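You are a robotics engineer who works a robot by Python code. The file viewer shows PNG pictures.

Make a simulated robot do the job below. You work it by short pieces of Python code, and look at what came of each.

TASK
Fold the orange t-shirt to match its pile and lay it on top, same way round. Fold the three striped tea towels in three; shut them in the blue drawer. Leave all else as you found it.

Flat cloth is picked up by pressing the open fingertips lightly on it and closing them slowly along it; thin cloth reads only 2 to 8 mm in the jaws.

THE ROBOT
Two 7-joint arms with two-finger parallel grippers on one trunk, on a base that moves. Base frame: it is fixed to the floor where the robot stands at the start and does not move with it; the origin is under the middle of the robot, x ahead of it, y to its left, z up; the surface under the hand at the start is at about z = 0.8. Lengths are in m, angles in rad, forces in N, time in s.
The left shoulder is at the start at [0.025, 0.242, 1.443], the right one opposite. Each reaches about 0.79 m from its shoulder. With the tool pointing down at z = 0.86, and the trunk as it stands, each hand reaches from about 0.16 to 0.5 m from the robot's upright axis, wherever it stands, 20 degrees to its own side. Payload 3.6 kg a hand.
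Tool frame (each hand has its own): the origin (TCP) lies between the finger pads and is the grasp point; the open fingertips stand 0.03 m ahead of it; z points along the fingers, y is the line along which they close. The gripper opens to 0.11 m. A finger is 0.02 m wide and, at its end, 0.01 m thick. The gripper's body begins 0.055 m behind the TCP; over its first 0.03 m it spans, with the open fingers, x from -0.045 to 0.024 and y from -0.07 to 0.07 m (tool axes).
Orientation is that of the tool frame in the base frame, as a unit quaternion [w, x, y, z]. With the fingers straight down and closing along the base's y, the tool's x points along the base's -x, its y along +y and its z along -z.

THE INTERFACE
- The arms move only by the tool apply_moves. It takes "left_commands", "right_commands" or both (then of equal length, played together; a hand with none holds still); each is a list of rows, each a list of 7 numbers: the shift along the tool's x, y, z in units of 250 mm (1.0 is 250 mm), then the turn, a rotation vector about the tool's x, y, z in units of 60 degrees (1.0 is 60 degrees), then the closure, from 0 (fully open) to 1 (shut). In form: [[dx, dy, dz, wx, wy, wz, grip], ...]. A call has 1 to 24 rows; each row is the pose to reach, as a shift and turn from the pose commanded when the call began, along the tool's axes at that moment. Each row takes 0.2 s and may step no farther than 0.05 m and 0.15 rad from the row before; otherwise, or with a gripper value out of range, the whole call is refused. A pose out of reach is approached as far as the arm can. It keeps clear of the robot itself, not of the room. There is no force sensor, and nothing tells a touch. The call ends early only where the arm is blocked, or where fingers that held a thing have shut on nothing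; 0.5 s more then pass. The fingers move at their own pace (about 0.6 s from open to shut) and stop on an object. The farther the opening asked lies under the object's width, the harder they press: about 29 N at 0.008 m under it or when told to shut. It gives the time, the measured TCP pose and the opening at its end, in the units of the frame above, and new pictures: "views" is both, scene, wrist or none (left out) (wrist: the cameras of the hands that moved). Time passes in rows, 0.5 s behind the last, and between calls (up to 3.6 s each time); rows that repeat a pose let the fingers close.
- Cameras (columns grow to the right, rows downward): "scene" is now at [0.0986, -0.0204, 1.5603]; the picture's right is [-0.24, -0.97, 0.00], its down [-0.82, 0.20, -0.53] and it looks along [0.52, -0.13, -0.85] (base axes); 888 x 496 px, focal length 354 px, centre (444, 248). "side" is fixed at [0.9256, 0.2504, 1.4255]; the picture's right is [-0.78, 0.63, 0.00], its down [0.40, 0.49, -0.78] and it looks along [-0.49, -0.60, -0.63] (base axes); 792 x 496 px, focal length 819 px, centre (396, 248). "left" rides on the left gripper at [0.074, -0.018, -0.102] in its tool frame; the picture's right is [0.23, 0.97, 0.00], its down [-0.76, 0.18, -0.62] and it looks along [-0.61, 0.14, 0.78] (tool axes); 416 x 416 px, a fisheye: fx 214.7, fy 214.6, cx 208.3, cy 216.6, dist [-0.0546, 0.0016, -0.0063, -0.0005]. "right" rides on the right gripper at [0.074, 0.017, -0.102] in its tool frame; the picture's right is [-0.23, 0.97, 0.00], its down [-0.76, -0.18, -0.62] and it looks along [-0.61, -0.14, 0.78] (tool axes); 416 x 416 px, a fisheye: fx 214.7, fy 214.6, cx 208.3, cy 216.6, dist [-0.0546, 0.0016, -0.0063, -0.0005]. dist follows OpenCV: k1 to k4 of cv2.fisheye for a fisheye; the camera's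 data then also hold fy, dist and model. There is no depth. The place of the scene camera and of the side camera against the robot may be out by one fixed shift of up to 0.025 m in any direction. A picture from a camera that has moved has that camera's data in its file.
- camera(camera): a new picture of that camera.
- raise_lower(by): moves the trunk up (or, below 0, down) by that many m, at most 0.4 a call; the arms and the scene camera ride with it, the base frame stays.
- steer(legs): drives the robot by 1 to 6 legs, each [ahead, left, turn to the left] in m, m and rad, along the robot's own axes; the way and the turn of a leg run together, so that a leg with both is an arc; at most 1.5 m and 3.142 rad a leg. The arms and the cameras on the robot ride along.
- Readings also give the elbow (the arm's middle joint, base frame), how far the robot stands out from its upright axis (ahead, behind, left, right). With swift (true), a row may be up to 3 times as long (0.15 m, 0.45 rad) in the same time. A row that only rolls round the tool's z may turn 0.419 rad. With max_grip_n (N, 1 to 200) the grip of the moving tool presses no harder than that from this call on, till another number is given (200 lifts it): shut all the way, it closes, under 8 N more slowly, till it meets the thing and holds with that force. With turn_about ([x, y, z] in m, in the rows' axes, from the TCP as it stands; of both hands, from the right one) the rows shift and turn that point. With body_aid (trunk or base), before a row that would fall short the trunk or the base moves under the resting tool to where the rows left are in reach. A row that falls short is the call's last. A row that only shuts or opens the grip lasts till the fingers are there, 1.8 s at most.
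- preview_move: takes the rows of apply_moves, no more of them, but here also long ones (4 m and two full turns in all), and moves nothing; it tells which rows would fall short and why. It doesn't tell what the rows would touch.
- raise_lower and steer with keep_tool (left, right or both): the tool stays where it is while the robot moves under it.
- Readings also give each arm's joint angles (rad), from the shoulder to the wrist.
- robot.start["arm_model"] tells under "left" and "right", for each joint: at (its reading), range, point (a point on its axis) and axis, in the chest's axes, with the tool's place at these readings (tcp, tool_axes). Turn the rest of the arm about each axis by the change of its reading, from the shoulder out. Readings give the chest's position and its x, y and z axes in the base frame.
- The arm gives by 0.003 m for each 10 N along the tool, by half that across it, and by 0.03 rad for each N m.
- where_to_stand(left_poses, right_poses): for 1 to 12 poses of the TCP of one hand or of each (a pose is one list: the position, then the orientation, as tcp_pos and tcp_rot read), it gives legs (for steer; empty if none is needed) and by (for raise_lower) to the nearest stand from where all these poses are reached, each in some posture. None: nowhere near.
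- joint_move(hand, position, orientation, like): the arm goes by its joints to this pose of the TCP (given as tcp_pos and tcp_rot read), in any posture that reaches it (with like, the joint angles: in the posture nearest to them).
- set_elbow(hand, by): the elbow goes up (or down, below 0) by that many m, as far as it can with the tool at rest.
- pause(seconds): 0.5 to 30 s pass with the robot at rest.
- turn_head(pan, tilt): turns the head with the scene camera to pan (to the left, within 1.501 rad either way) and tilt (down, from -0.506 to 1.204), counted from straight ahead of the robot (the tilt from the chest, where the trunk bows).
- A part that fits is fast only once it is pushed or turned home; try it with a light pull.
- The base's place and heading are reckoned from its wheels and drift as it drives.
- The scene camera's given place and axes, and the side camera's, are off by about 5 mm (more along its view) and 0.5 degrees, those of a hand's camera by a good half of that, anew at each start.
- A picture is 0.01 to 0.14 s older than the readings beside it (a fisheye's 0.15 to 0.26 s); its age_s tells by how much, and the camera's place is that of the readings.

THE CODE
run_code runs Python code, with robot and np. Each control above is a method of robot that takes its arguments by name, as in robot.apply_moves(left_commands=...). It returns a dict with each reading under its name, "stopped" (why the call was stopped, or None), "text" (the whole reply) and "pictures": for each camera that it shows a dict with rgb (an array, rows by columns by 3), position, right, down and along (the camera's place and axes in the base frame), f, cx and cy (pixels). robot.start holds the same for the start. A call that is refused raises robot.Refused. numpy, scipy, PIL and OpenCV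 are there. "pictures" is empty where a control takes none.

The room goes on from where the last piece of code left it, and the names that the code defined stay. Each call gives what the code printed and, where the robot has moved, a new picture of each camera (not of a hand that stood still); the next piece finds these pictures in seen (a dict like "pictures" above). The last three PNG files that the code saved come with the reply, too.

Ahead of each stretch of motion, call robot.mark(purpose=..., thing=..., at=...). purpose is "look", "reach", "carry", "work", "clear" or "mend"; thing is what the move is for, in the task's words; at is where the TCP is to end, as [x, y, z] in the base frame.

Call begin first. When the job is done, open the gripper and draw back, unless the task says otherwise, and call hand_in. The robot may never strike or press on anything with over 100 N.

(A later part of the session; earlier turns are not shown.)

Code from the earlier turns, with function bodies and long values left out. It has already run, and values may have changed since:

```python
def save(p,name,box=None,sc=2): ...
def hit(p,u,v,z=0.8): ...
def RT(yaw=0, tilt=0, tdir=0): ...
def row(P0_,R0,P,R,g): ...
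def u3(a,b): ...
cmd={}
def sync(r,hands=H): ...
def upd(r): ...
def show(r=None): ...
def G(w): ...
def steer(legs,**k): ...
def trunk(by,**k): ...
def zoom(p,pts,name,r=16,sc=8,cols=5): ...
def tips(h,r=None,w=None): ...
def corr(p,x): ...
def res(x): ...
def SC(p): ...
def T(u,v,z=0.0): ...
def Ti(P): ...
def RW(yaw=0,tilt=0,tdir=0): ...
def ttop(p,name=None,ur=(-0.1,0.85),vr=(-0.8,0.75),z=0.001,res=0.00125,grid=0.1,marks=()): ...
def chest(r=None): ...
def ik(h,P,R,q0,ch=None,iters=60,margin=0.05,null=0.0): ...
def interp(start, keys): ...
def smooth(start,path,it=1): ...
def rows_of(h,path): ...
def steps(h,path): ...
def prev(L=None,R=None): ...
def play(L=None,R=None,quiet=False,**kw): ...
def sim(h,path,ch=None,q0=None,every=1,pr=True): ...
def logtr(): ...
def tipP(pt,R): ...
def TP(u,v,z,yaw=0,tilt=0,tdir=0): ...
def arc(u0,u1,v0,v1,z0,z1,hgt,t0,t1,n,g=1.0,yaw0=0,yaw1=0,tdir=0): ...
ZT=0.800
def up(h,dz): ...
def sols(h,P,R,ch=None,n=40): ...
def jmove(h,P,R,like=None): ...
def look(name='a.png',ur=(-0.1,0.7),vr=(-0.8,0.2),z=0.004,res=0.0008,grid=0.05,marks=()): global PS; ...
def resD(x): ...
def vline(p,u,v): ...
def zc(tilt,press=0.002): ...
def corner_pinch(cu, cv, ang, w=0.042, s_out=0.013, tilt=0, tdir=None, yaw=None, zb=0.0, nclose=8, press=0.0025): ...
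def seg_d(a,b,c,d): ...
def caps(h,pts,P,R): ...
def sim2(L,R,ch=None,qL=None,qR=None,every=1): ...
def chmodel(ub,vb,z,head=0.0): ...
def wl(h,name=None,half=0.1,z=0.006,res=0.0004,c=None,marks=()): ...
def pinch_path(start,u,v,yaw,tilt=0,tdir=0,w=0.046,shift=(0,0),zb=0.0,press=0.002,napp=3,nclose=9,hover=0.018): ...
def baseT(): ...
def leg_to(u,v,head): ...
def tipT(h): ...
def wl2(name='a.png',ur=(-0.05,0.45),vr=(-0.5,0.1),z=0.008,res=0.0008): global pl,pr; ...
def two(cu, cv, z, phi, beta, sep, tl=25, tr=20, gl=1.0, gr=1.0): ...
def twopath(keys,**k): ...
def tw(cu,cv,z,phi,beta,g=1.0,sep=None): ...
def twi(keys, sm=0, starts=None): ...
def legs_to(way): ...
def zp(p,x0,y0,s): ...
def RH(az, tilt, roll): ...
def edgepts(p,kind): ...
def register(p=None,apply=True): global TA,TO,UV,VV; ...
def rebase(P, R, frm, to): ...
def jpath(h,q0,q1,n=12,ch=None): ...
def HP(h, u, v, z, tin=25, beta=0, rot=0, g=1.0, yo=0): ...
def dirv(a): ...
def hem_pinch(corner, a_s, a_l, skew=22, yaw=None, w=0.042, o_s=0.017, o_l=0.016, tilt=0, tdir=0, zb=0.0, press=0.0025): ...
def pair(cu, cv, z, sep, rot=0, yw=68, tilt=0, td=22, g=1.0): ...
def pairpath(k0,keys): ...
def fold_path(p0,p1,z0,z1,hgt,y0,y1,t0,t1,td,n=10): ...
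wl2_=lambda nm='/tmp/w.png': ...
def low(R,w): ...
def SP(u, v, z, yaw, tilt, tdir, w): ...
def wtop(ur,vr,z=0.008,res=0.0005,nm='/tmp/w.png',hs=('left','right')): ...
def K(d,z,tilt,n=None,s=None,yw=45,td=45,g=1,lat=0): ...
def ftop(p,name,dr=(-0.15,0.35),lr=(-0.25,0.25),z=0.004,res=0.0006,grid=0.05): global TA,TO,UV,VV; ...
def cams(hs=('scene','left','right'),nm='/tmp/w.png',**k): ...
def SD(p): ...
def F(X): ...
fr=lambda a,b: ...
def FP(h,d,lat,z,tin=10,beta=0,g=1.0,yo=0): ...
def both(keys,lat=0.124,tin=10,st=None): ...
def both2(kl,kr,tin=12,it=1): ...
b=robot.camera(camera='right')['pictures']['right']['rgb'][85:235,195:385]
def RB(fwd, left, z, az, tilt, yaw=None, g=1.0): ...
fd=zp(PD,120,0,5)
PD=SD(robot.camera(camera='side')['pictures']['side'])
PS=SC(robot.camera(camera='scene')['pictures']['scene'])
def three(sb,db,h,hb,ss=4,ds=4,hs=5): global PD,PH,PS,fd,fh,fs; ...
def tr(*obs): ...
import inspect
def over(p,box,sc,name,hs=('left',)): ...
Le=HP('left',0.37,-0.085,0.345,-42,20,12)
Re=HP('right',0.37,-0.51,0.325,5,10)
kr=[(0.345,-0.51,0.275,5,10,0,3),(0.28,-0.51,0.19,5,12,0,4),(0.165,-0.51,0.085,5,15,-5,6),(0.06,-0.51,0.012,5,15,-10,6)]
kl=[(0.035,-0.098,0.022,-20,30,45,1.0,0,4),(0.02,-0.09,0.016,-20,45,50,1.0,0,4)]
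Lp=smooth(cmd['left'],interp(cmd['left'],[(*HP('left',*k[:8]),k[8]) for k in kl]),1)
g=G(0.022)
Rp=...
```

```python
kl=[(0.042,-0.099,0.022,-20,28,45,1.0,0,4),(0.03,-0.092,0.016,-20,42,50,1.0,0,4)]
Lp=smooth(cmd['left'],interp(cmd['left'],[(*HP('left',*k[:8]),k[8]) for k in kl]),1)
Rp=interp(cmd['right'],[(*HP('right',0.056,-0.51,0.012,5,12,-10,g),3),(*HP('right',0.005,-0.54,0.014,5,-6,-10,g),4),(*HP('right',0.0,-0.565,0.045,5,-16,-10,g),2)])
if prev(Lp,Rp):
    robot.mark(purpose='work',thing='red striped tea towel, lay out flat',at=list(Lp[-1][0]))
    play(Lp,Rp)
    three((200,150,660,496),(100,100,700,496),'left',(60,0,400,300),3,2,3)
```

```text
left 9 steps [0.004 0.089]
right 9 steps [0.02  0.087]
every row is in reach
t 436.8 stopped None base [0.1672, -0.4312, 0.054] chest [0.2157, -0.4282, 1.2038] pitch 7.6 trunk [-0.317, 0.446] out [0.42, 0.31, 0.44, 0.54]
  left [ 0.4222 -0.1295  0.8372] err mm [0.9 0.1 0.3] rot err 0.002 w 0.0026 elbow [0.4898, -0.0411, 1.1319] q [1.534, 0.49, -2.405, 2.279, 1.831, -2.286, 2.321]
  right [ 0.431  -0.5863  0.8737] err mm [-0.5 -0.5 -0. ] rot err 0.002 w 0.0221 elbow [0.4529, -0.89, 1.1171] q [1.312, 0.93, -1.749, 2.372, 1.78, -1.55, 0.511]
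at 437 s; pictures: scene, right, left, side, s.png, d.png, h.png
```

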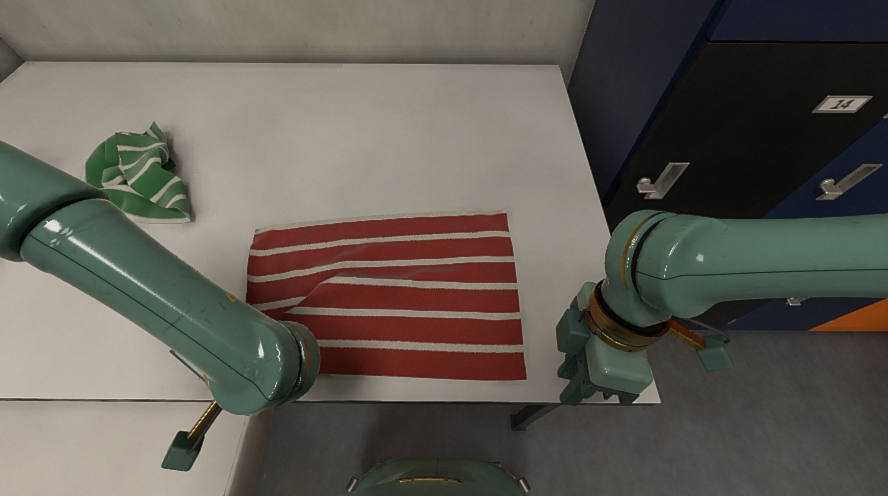

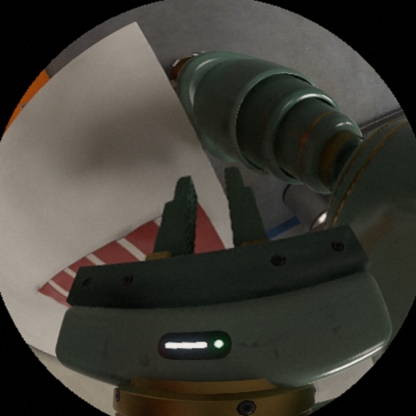

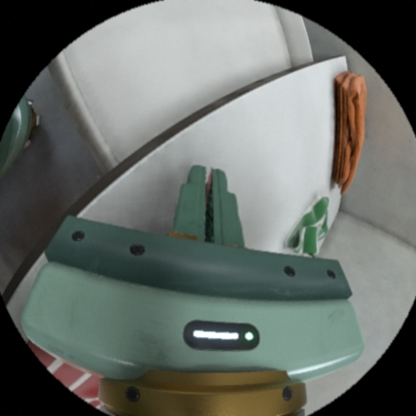

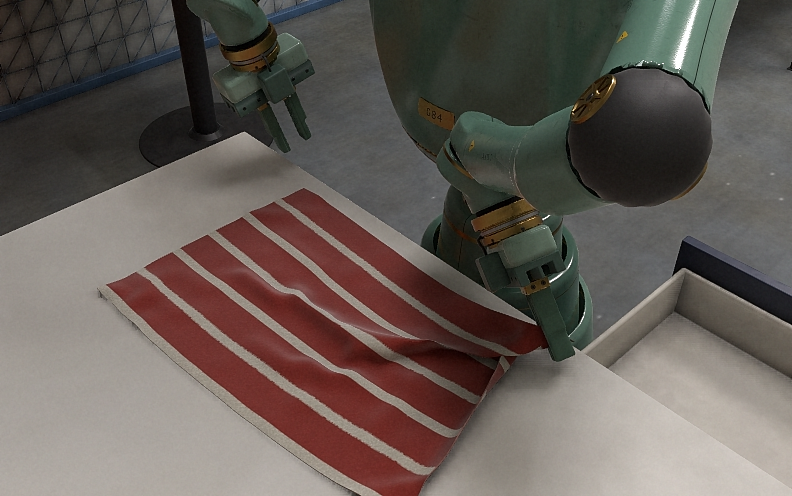

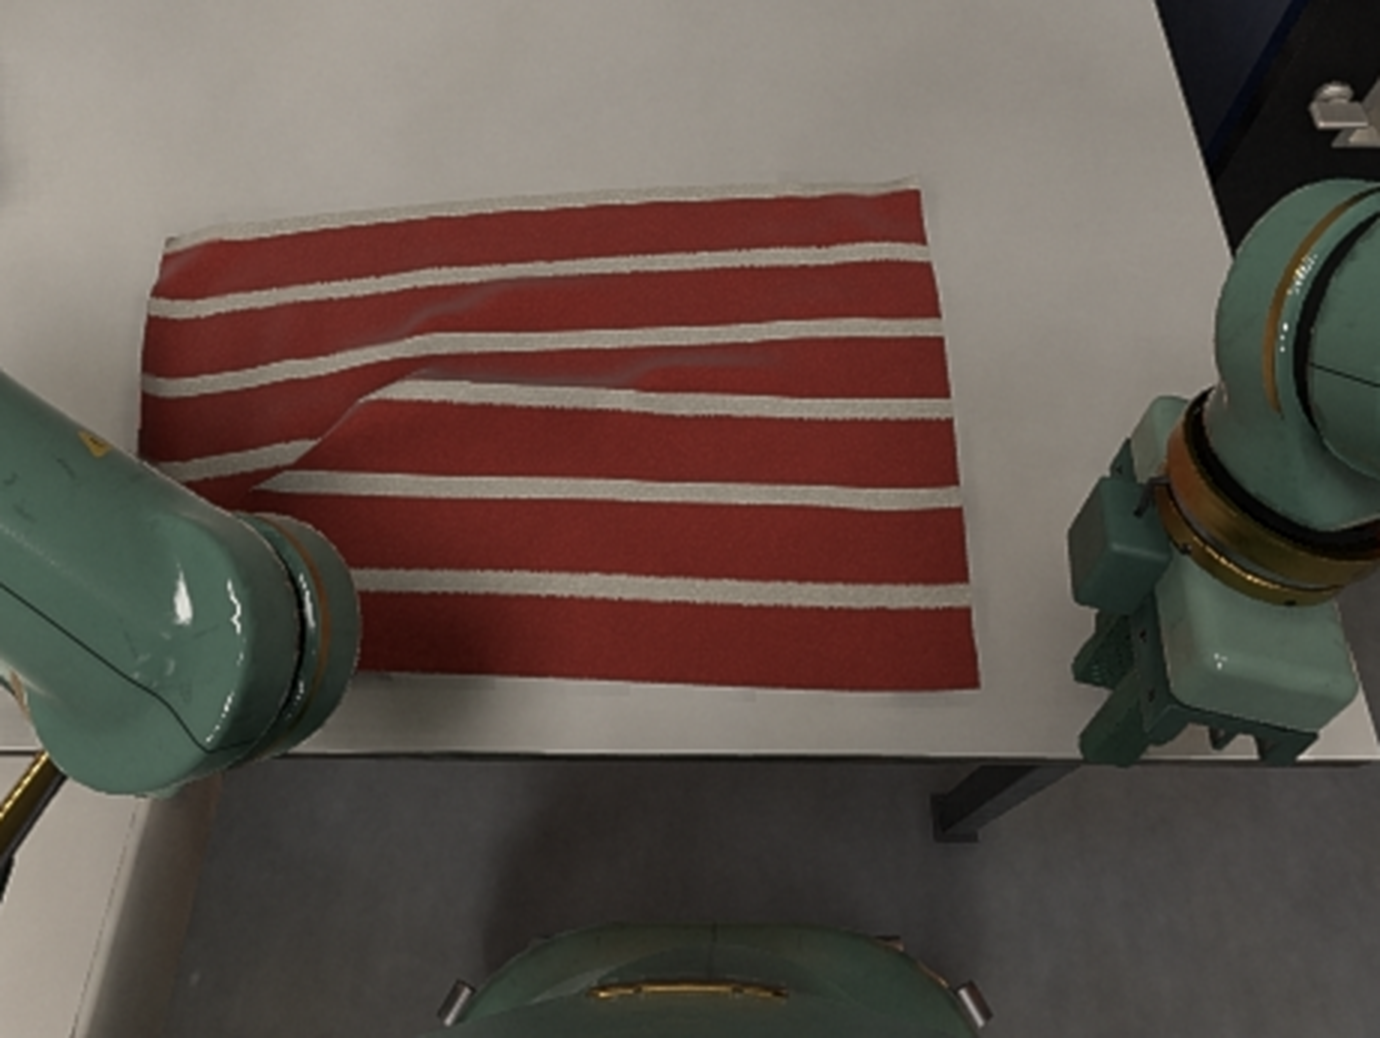

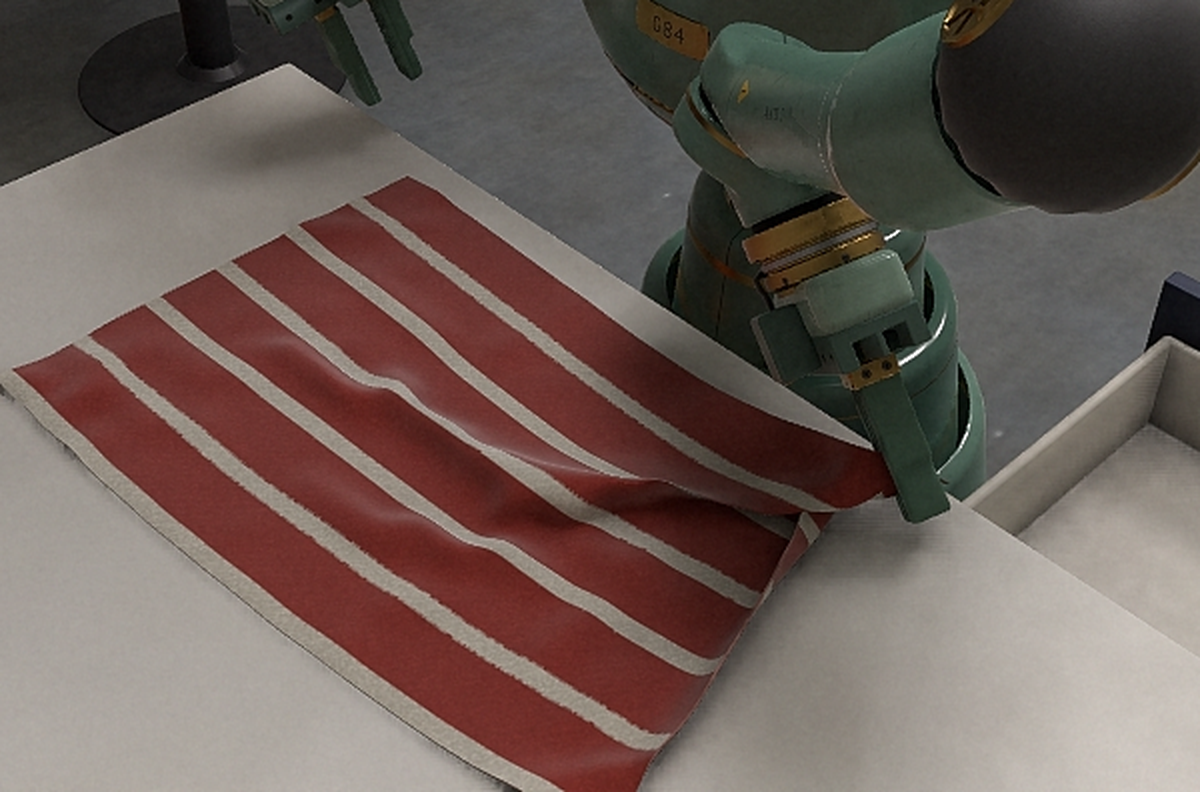

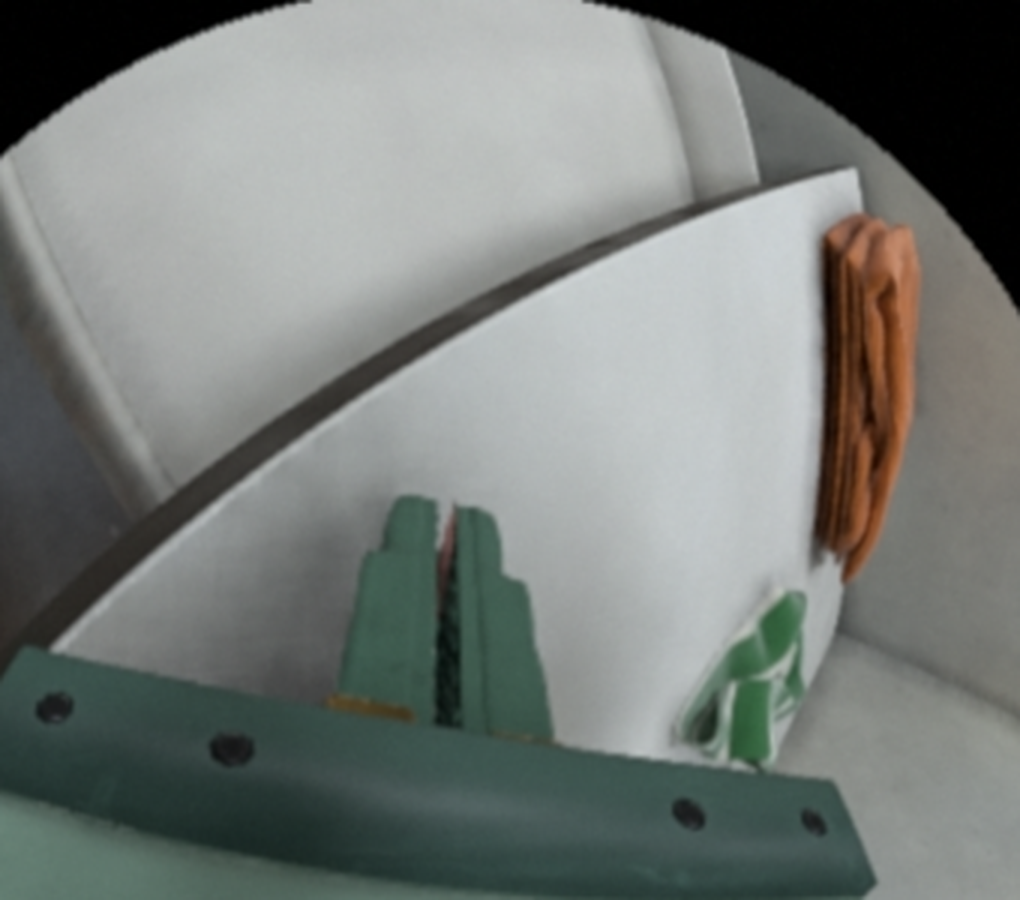

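```python
save(PD,'/tmp/d.png',(420,300,590,450),7)
save(PS,'/tmp/s.png',(230,250,350,370),7)
p=robot.camera(camera='right')['pictures']['right']
print(Ti(hit(*fd(805,517),ZT+0.02)) if False else '')
```

```text
at 437 s; pictures: d.png, s.png
```

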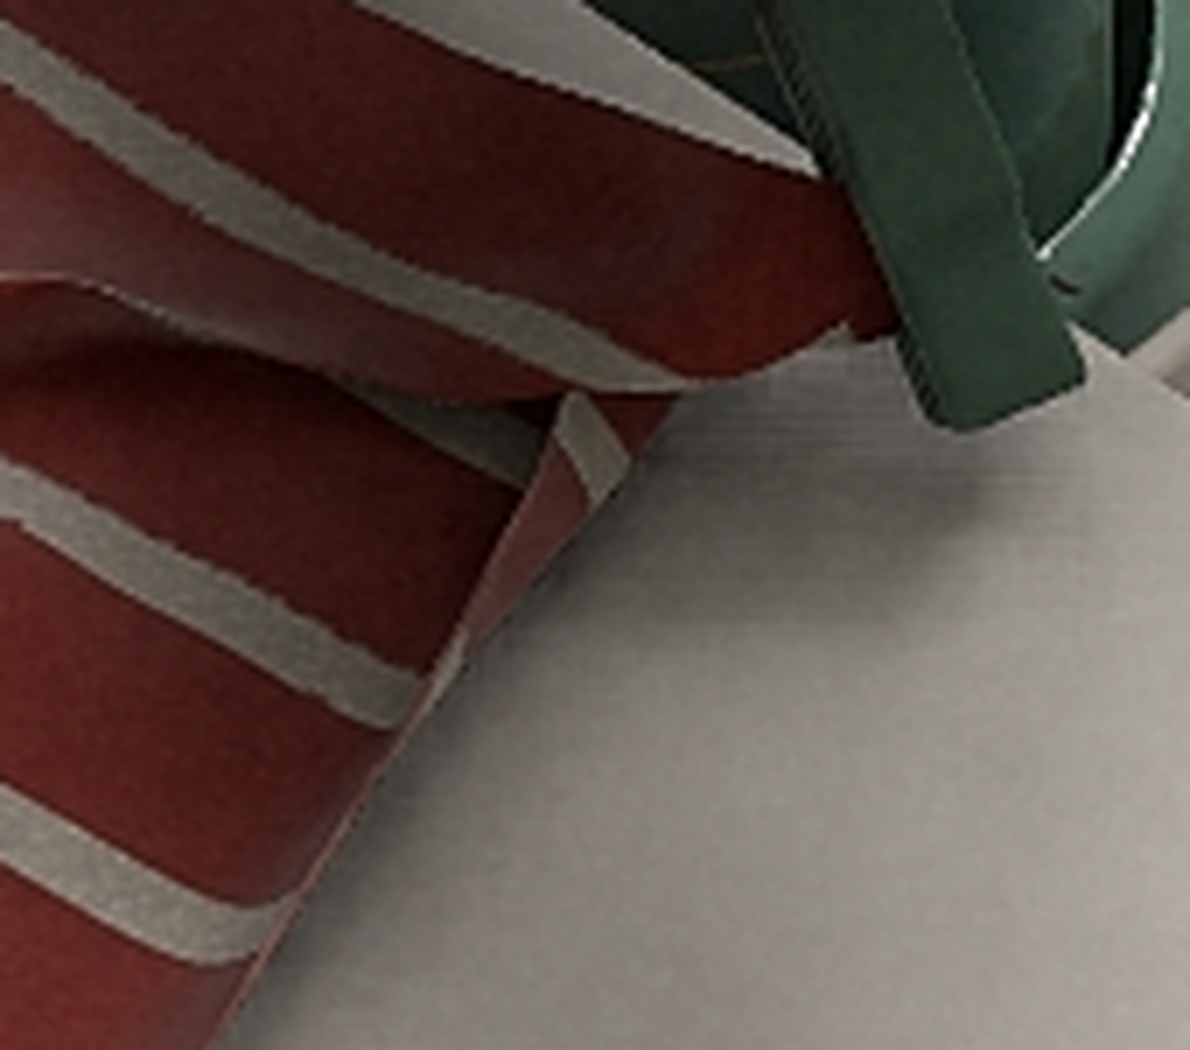

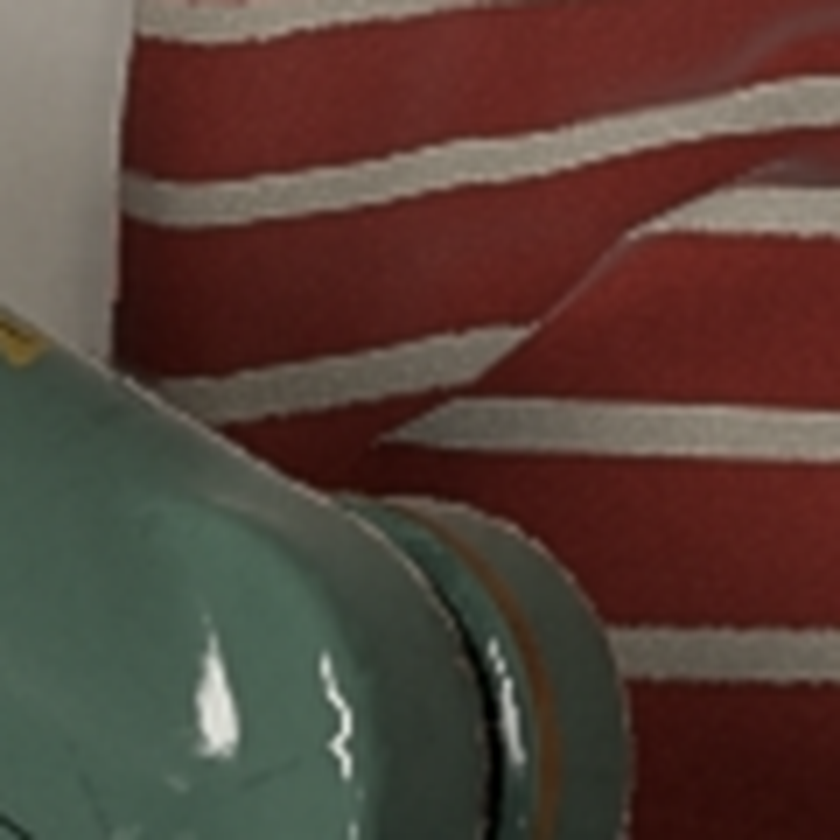

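```python
ttop(PS,(-0.05,0.40),(-0.60,0.0),0.003,0.0006,0.05).save('/tmp/a.png') if False else None
```

```text
at 437 s; pictures: none, as the robot has not moved
```

```python
ttop(PS,'/tmp/a.png',(-0.05,0.40),(-0.60,0.0),0.003,0.0006,0.05); ttop(PD,'/tmp/b.png',(-0.05,0.40),(-0.60,0.0),0.003,0.0006,0.05)
```

```text
at 437 s; pictures: a.png, b.png
```

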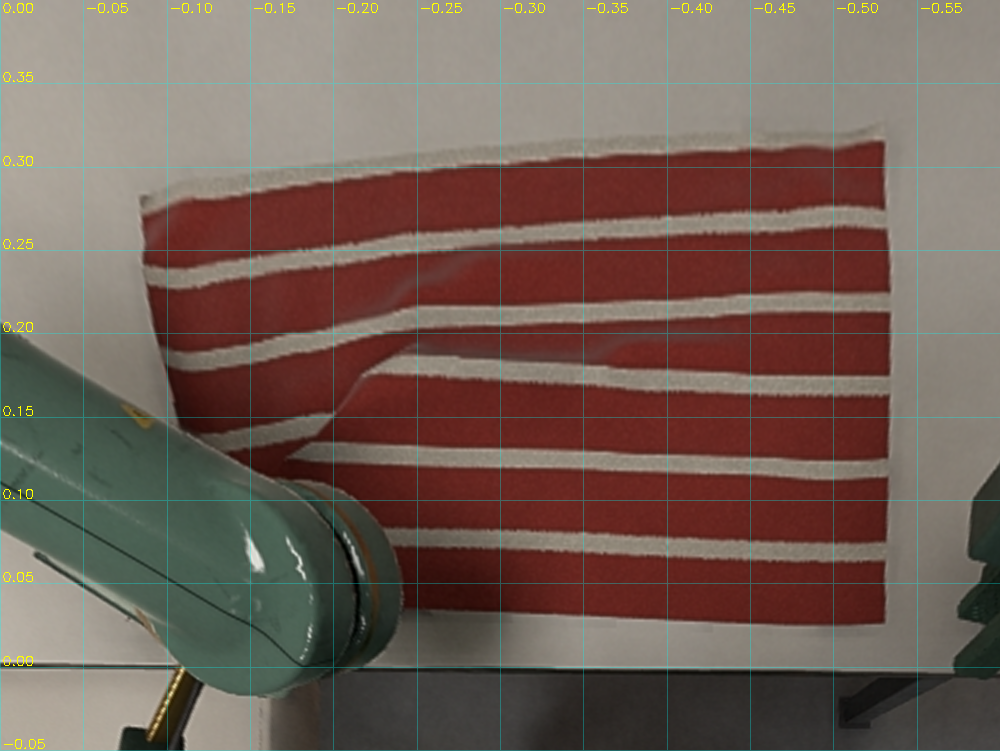

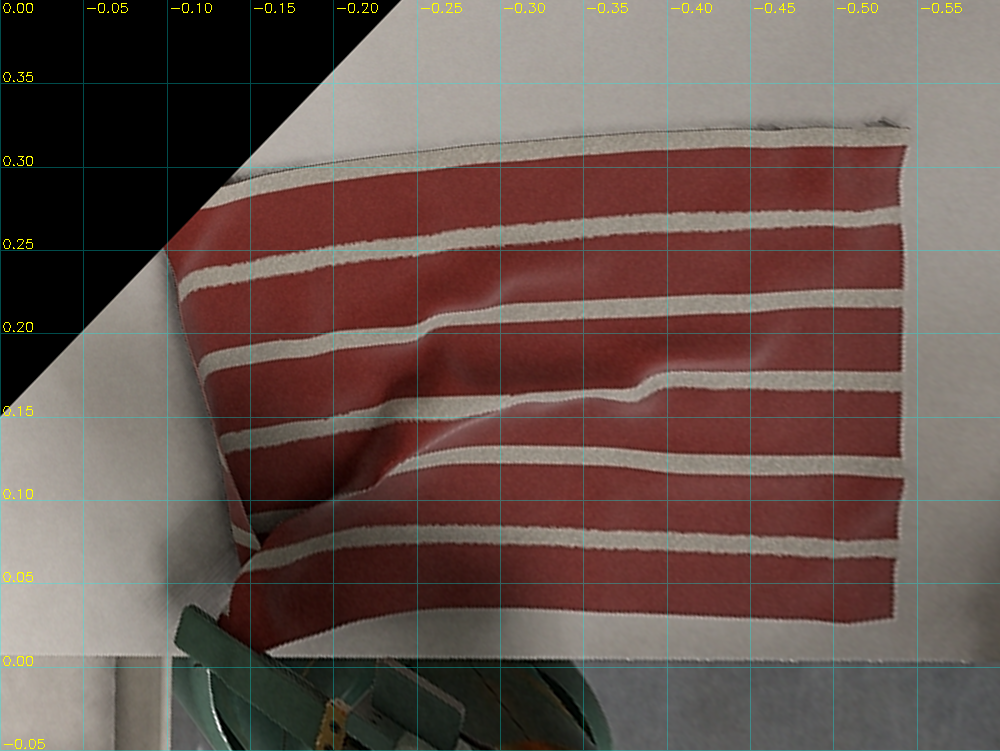

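```python
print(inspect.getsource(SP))
Lk=HP('left',0.034,-0.092,0.016,-5,15,40)
Lp=smooth(cmd['left'],interp(cmd['left'],[(*Lk,8)]))
a=TP(0.12,-0.38,0.09,80,15,70); b=SP(0.205,-0.15,0.045,70,35,70); c=SP(0.208,-0.14,0.0005,70,35,70); d=SP(0.248,-0.132,0.0005,70,35,70)
print(b)
```

```text
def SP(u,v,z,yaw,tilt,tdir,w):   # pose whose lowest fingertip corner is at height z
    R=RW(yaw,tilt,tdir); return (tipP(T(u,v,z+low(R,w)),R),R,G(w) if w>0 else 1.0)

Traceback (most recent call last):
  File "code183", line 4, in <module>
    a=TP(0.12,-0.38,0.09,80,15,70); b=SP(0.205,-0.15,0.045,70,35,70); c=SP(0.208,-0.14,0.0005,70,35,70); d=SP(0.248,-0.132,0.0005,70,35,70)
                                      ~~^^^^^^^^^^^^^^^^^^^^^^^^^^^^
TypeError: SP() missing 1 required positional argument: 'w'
at 437 s; pictures: none, as the robot has not moved
```

```python
a=(*TP(0.14,-0.38,0.09,80,20,70),G(0.012)); b=SP(0.205,-0.15,0.04,70,35,70,0.012); c=SP(0.208,-0.142,0.0,70,35,70,0.012); d=SP(0.247,-0.134,0.0,70,35,70,0.012)
Rp=smooth(cmd['right'],interp(cmd['right'],[(*a,6),(*b,6)]),2)+interp(b,[(*c,3)])
sim2(Lp,Rp,every=3); prev(Lp,Rp)
```

```text
0 L [ 1.5  0.6 -2.3  2.3  1.8 -2.3  2.2] e0.000 [0.08 0.   0.32] R [ 1.3  0.8 -1.7  2.3  1.8 -1.5  0.6] e0.000 [ 0.03 -0.85  0.31] gap 0.225
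3 L [ 1.3  0.9 -2.1  2.4  1.5 -2.3  1.8] e0.000 [0.02 0.07 0.31] R [ 1.4  0.6 -1.6  2.2  1.6 -1.5  0.7] e0.000 [ 0.08 -0.79  0.3 ] gap 0.189
6 L [ 1.1  1.1 -1.8  2.5  1.3 -2.   1.3] e0.006 [-0.05  0.11  0.31] R [ 1.3  0.3 -1.6  1.9  1.5 -1.5  0.7] e0.000 [ 0.1  -0.71  0.29] gap 0.154
9 L [ 1.   1.2 -1.7  2.5  1.2 -1.9  1.1] e0.008 [-0.07  0.12  0.31] R [ 1.2  0.  -1.5  1.5  1.3 -1.3  0.6] e0.000 [ 0.1  -0.62  0.25] gap 0.096
12 L [ 1.   1.2 -1.6  2.5  1.3 -1.9  1.1] e0.008 [-0.07  0.12  0.31] R [ 1.1 -0.2 -1.5  1.1  1.2 -1.1  0.4] e0.000 [ 0.07 -0.54  0.25] gap 0.064
14 L [ 0.9  1.2 -1.6  2.5  1.3 -1.9  1.1] e0.008 [-0.08  0.12  0.31] R [ 1.1 -0.3 -1.5  1.   1.2 -1.   0.4] e0.000 [ 0.06 -0.53  0.24] gap 0.064
left 15 steps [0.002 0.075]
right 15 steps [0.039 0.071]
every row is in reach
at 437 s; pictures: scene, side
```

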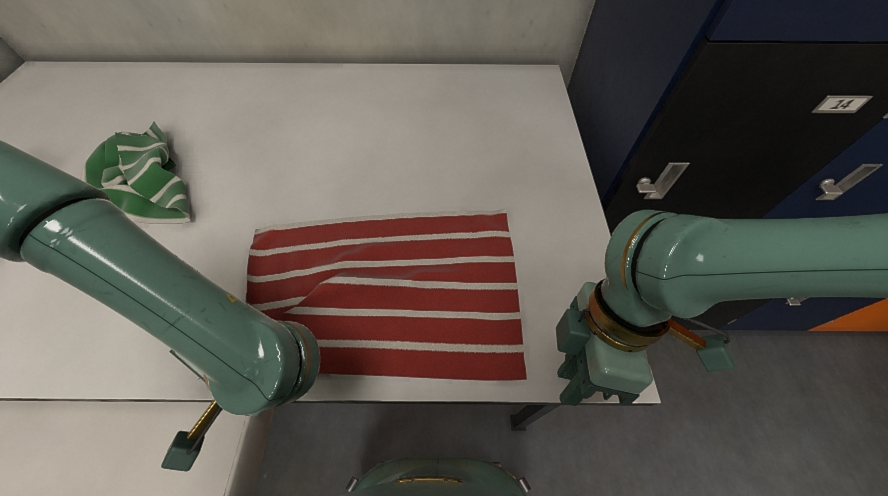

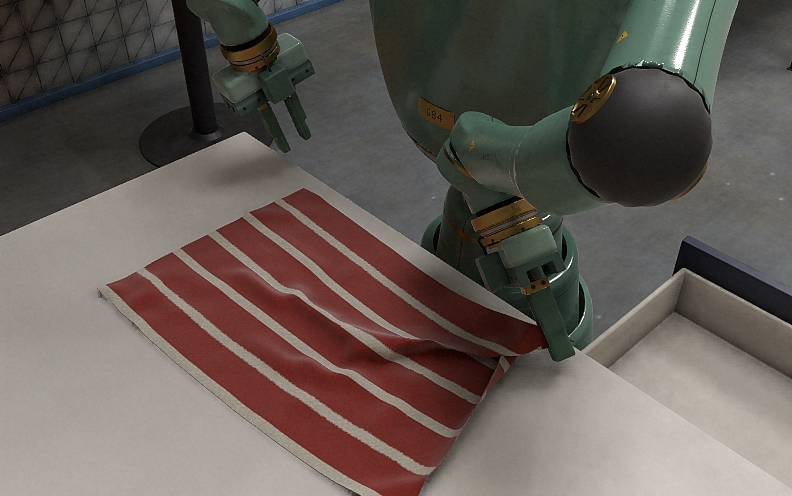

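```python
Lk=HP('left',0.038,-0.092,0.016,-8,8,40)
Lp=smooth(cmd['left'],interp(cmd['left'],[(*Lk,8)]))
b=SP(0.205,-0.155,0.04,70,38,70,0.012); c=SP(0.208,-0.145,0.0,70,38,70,0.012); d=SP(0.25,-0.137,0.0,70,38,70,0.012)
Rp=smooth(cmd['right'],interp(cmd['right'],[(*a,6),(*b,6)]),2)+interp(b,[(*c,3),(*c,1),(*d,5)])
sim2(Lp,Rp,every=10)
if prev(Lp,Rp):
    robot.mark(purpose='mend',thing='red striped tea towel, pull out a pleat',at=list(d[0]))
    play(Lp,Rp)
    three((200,150,660,496),(250,200,650,496),'right',(60,0,400,300),3,3,3)
```

```text
0 L [ 1.5  0.6 -2.3  2.3  1.8 -2.3  2.2] e0.000 [0.08 0.01 0.32] R [ 1.3  0.8 -1.7  2.3  1.8 -1.5  0.6] e0.000 [ 0.03 -0.85  0.31] gap 0.226
10 L [ 1.2  1.2 -1.8  2.4  1.4 -1.8  1. ] e0.000 [-0.06  0.12  0.33] R [ 1.2 -0.1 -1.5  1.4  1.2 -1.2  0.5] e0.000 [ 0.09 -0.59  0.24] gap 0.072
20 L [ 1.1  1.2 -1.7  2.4  1.4 -1.8  1. ] e0.000 [-0.06  0.12  0.32] R [ 1.2 -0.4 -1.5  0.7  1.3 -0.8  0.1] e0.003 [ 0.06 -0.51  0.26] gap 0.087
left 21 steps [0.003 0.084]
right 21 steps [0.039 0.071]
every row is in reach
t 441.5 stopped None base [0.1672, -0.4312, 0.054] chest [0.2156, -0.428, 1.2038] pitch 7.6 trunk [-0.317, 0.446] out [0.54, 0.31, 0.58, 0.31]
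  left [ 0.4331 -0.1144  0.8457] err mm [ 1.  -0.7  0.3] rot err 0.004 w 0.0026 elbow [0.348, 0.0969, 1.1549] q [1.48, 1.155, -2.072, 2.403, 1.398, -1.656, 1.047]
  right [ 0.6407 -0.1568  0.8297] err mm [-0.7  0.5 -0.1] rot err 0.006 w 0.0122 elbow [0.4779, -0.5191, 1.049] q [1.121, -0.356, -1.447, 0.74, 1.288, -0.845, 0.058]
at 442 s; pictures: scene, right, left, side, s.png, d.png, h.png
```

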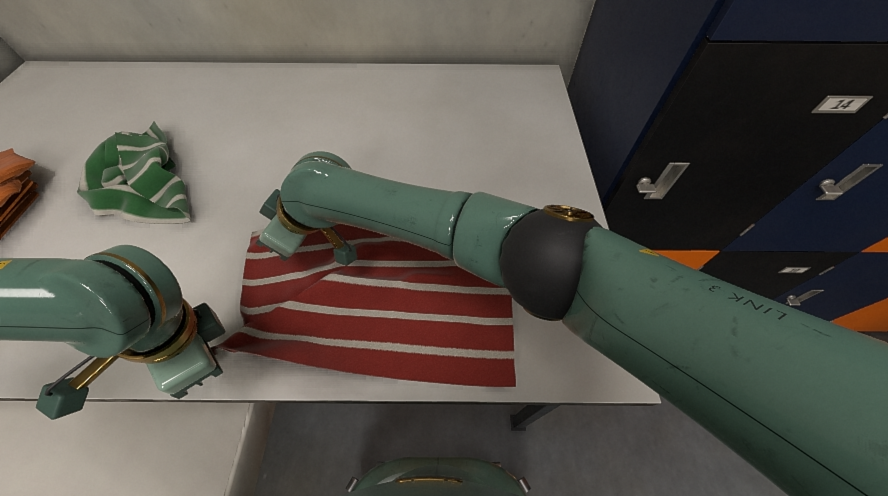

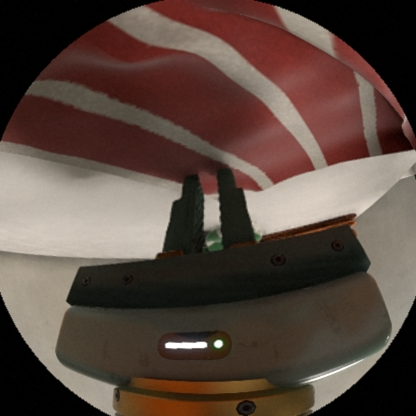

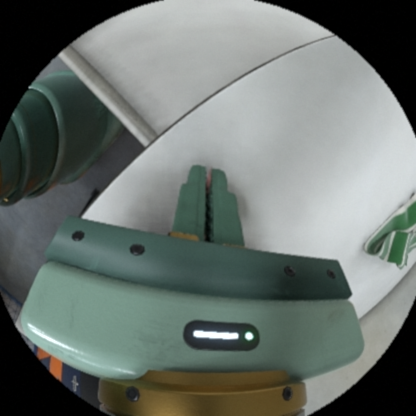

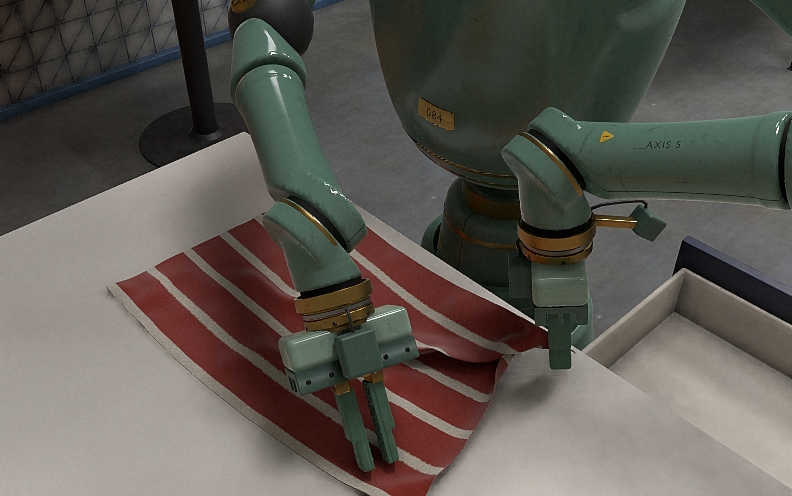

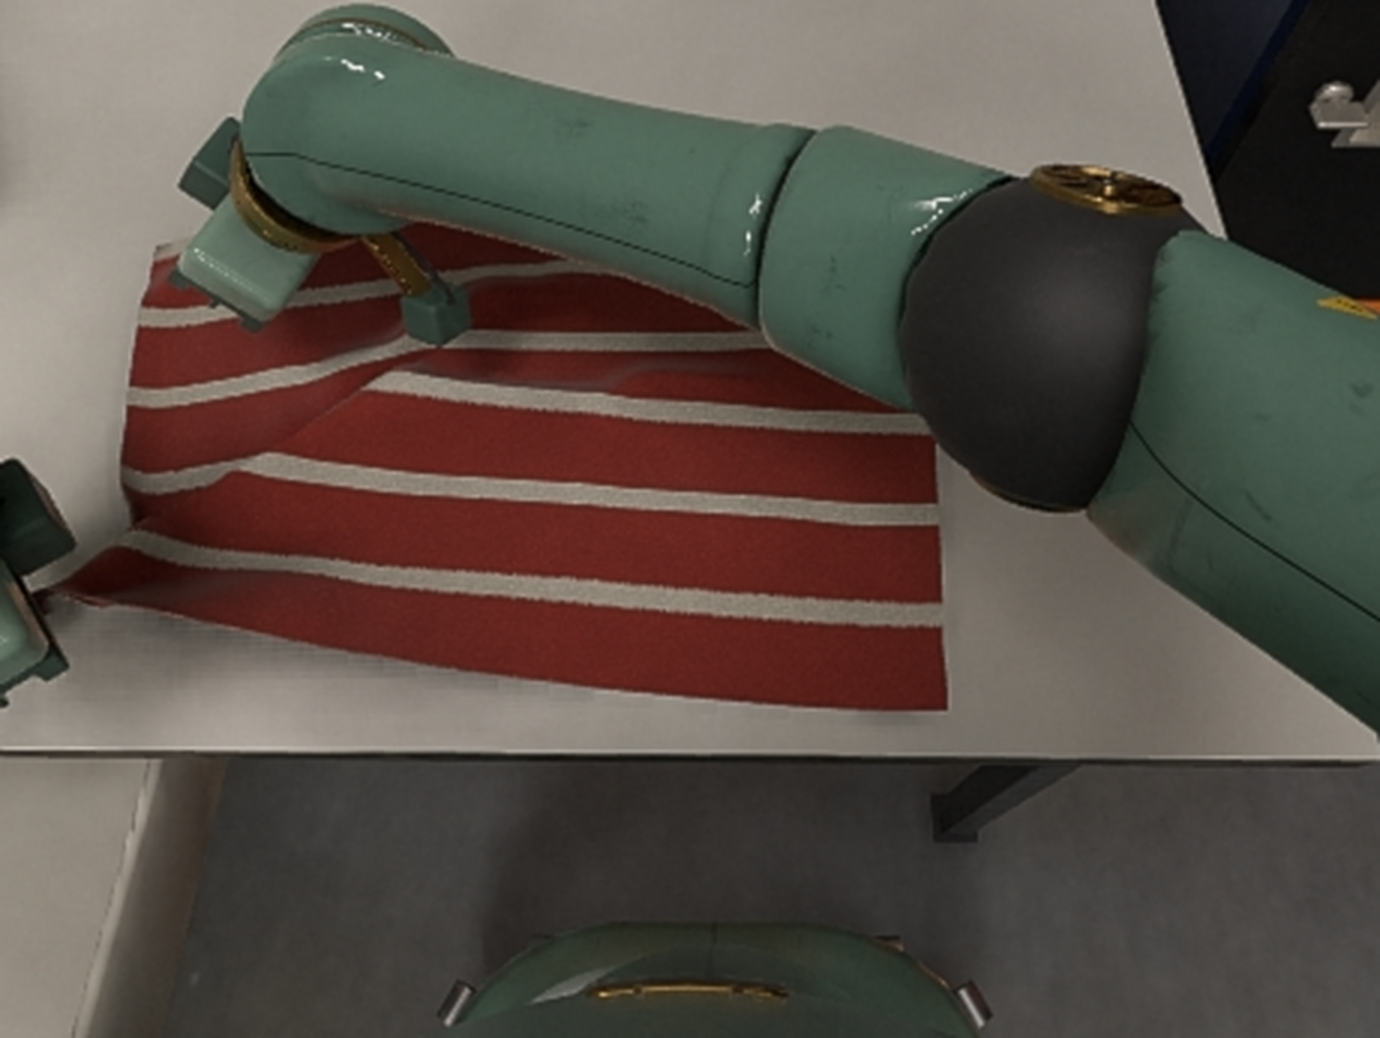

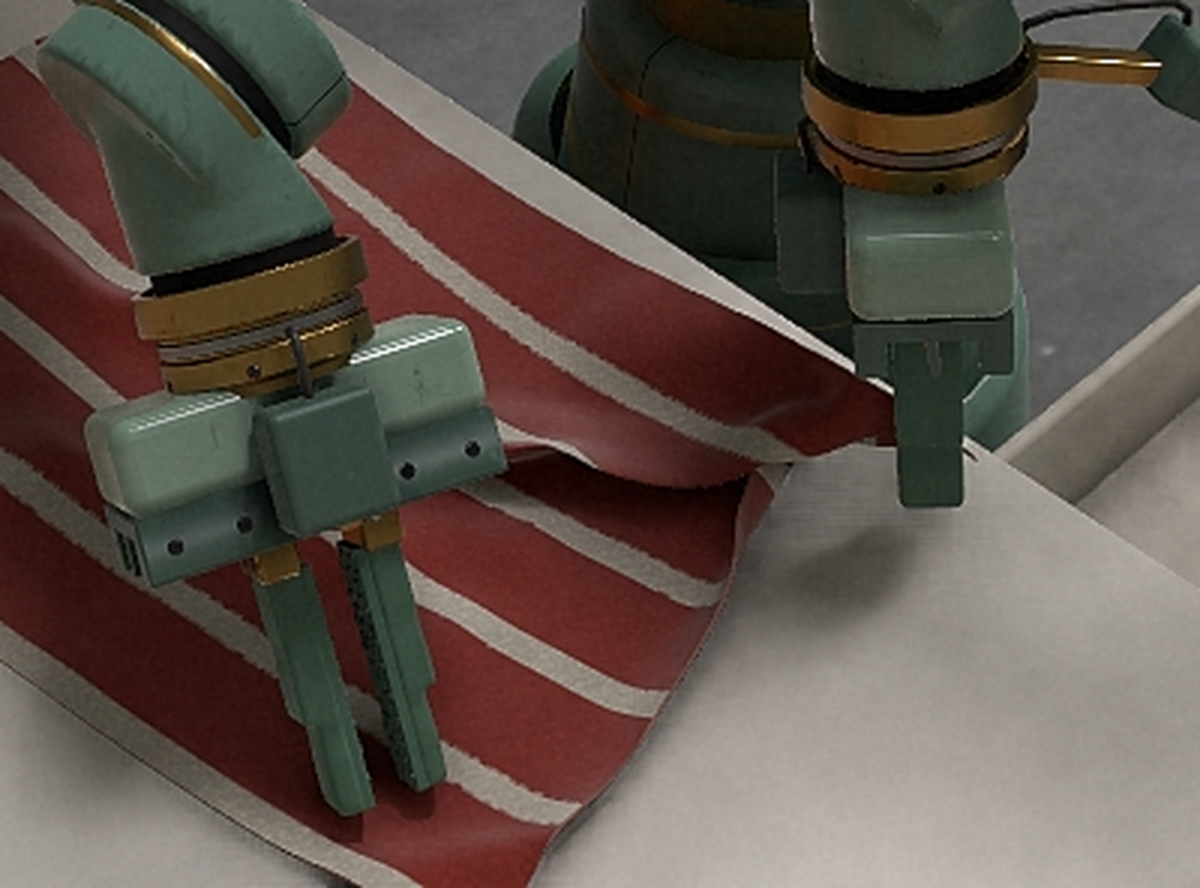

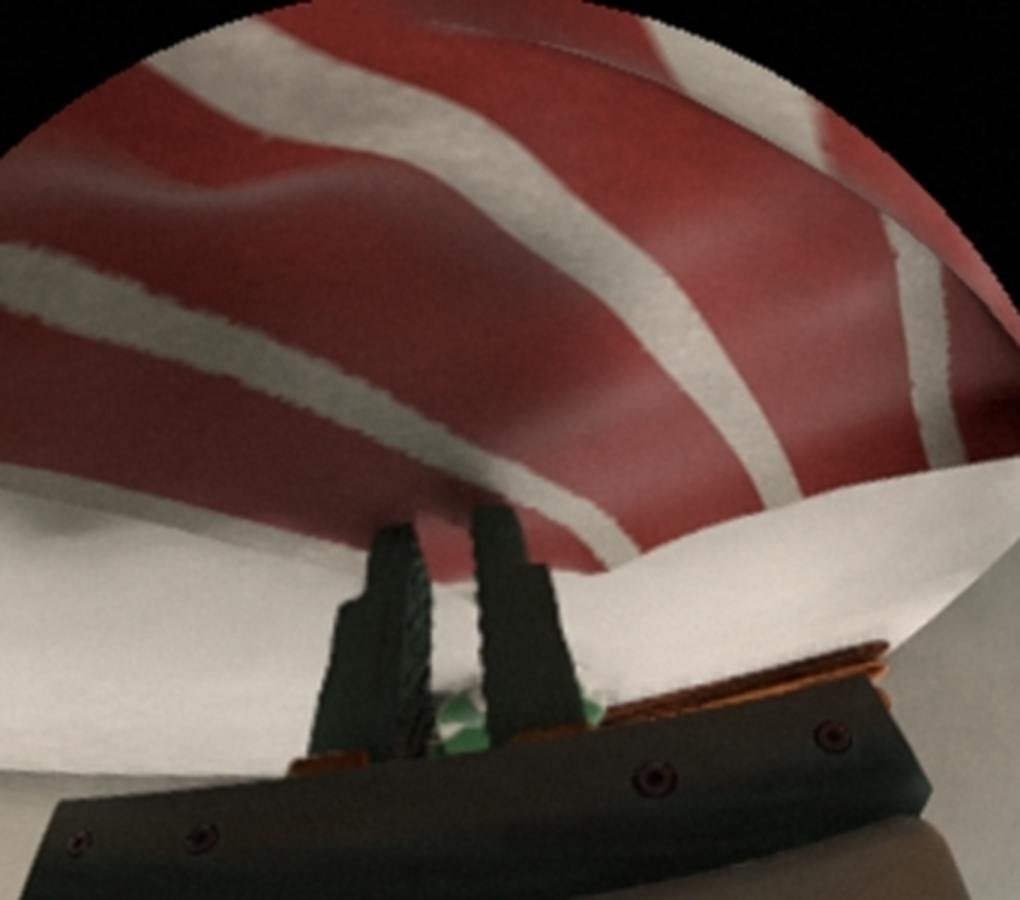

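```python
c=SP(0.25,-0.137,-0.0032,68,40,68,0.012); d=SP(0.27,-0.14,-0.0032,62,44,62,0.012)
Rp=interp(cmd['right'],[(*c,2),(*c,1),(*d,5)])
Lk=HP('left',0.02,-0.096,0.012,-10,2,52)
Lp=interp(cmd['left'],[(None,None,None,3),(*Lk,5)])
if prev(Lp,Rp):
    play(Lp,Rp)
    three((200,150,660,496),(250,200,650,496),'right',(60,0,416,300),3,3,3)
```

```text
left 8 steps [0.003 0.048]
right 8 steps [0.004 0.025]
every row is in reach
t 443.7 stopped None base [0.1672, -0.4312, 0.054] chest [0.2151, -0.4282, 1.2038] pitch 7.6 trunk [-0.317, 0.446] out [0.54, 0.31, 0.59, 0.31]
  left [ 0.4186 -0.1176  0.8425] err mm [ 0.4 -0.9  1. ] rot err 0.005 w 0.0026 elbow [0.3421, 0.0999, 1.1562] q [1.475, 1.176, -2.049, 2.36, 1.539, -1.588, 1.114]
  right [ 0.6561 -0.1601  0.8274] err mm [-2.   0.2  2.1] rot err 0.003 w 0.0122 elbow [0.4781, -0.5318, 1.037] q [1.087, -0.312, -1.464, 0.796, 1.063, -0.702, 0.265]
at 444 s; pictures: scene, right, left, side, s.png, d.png, h.png
```

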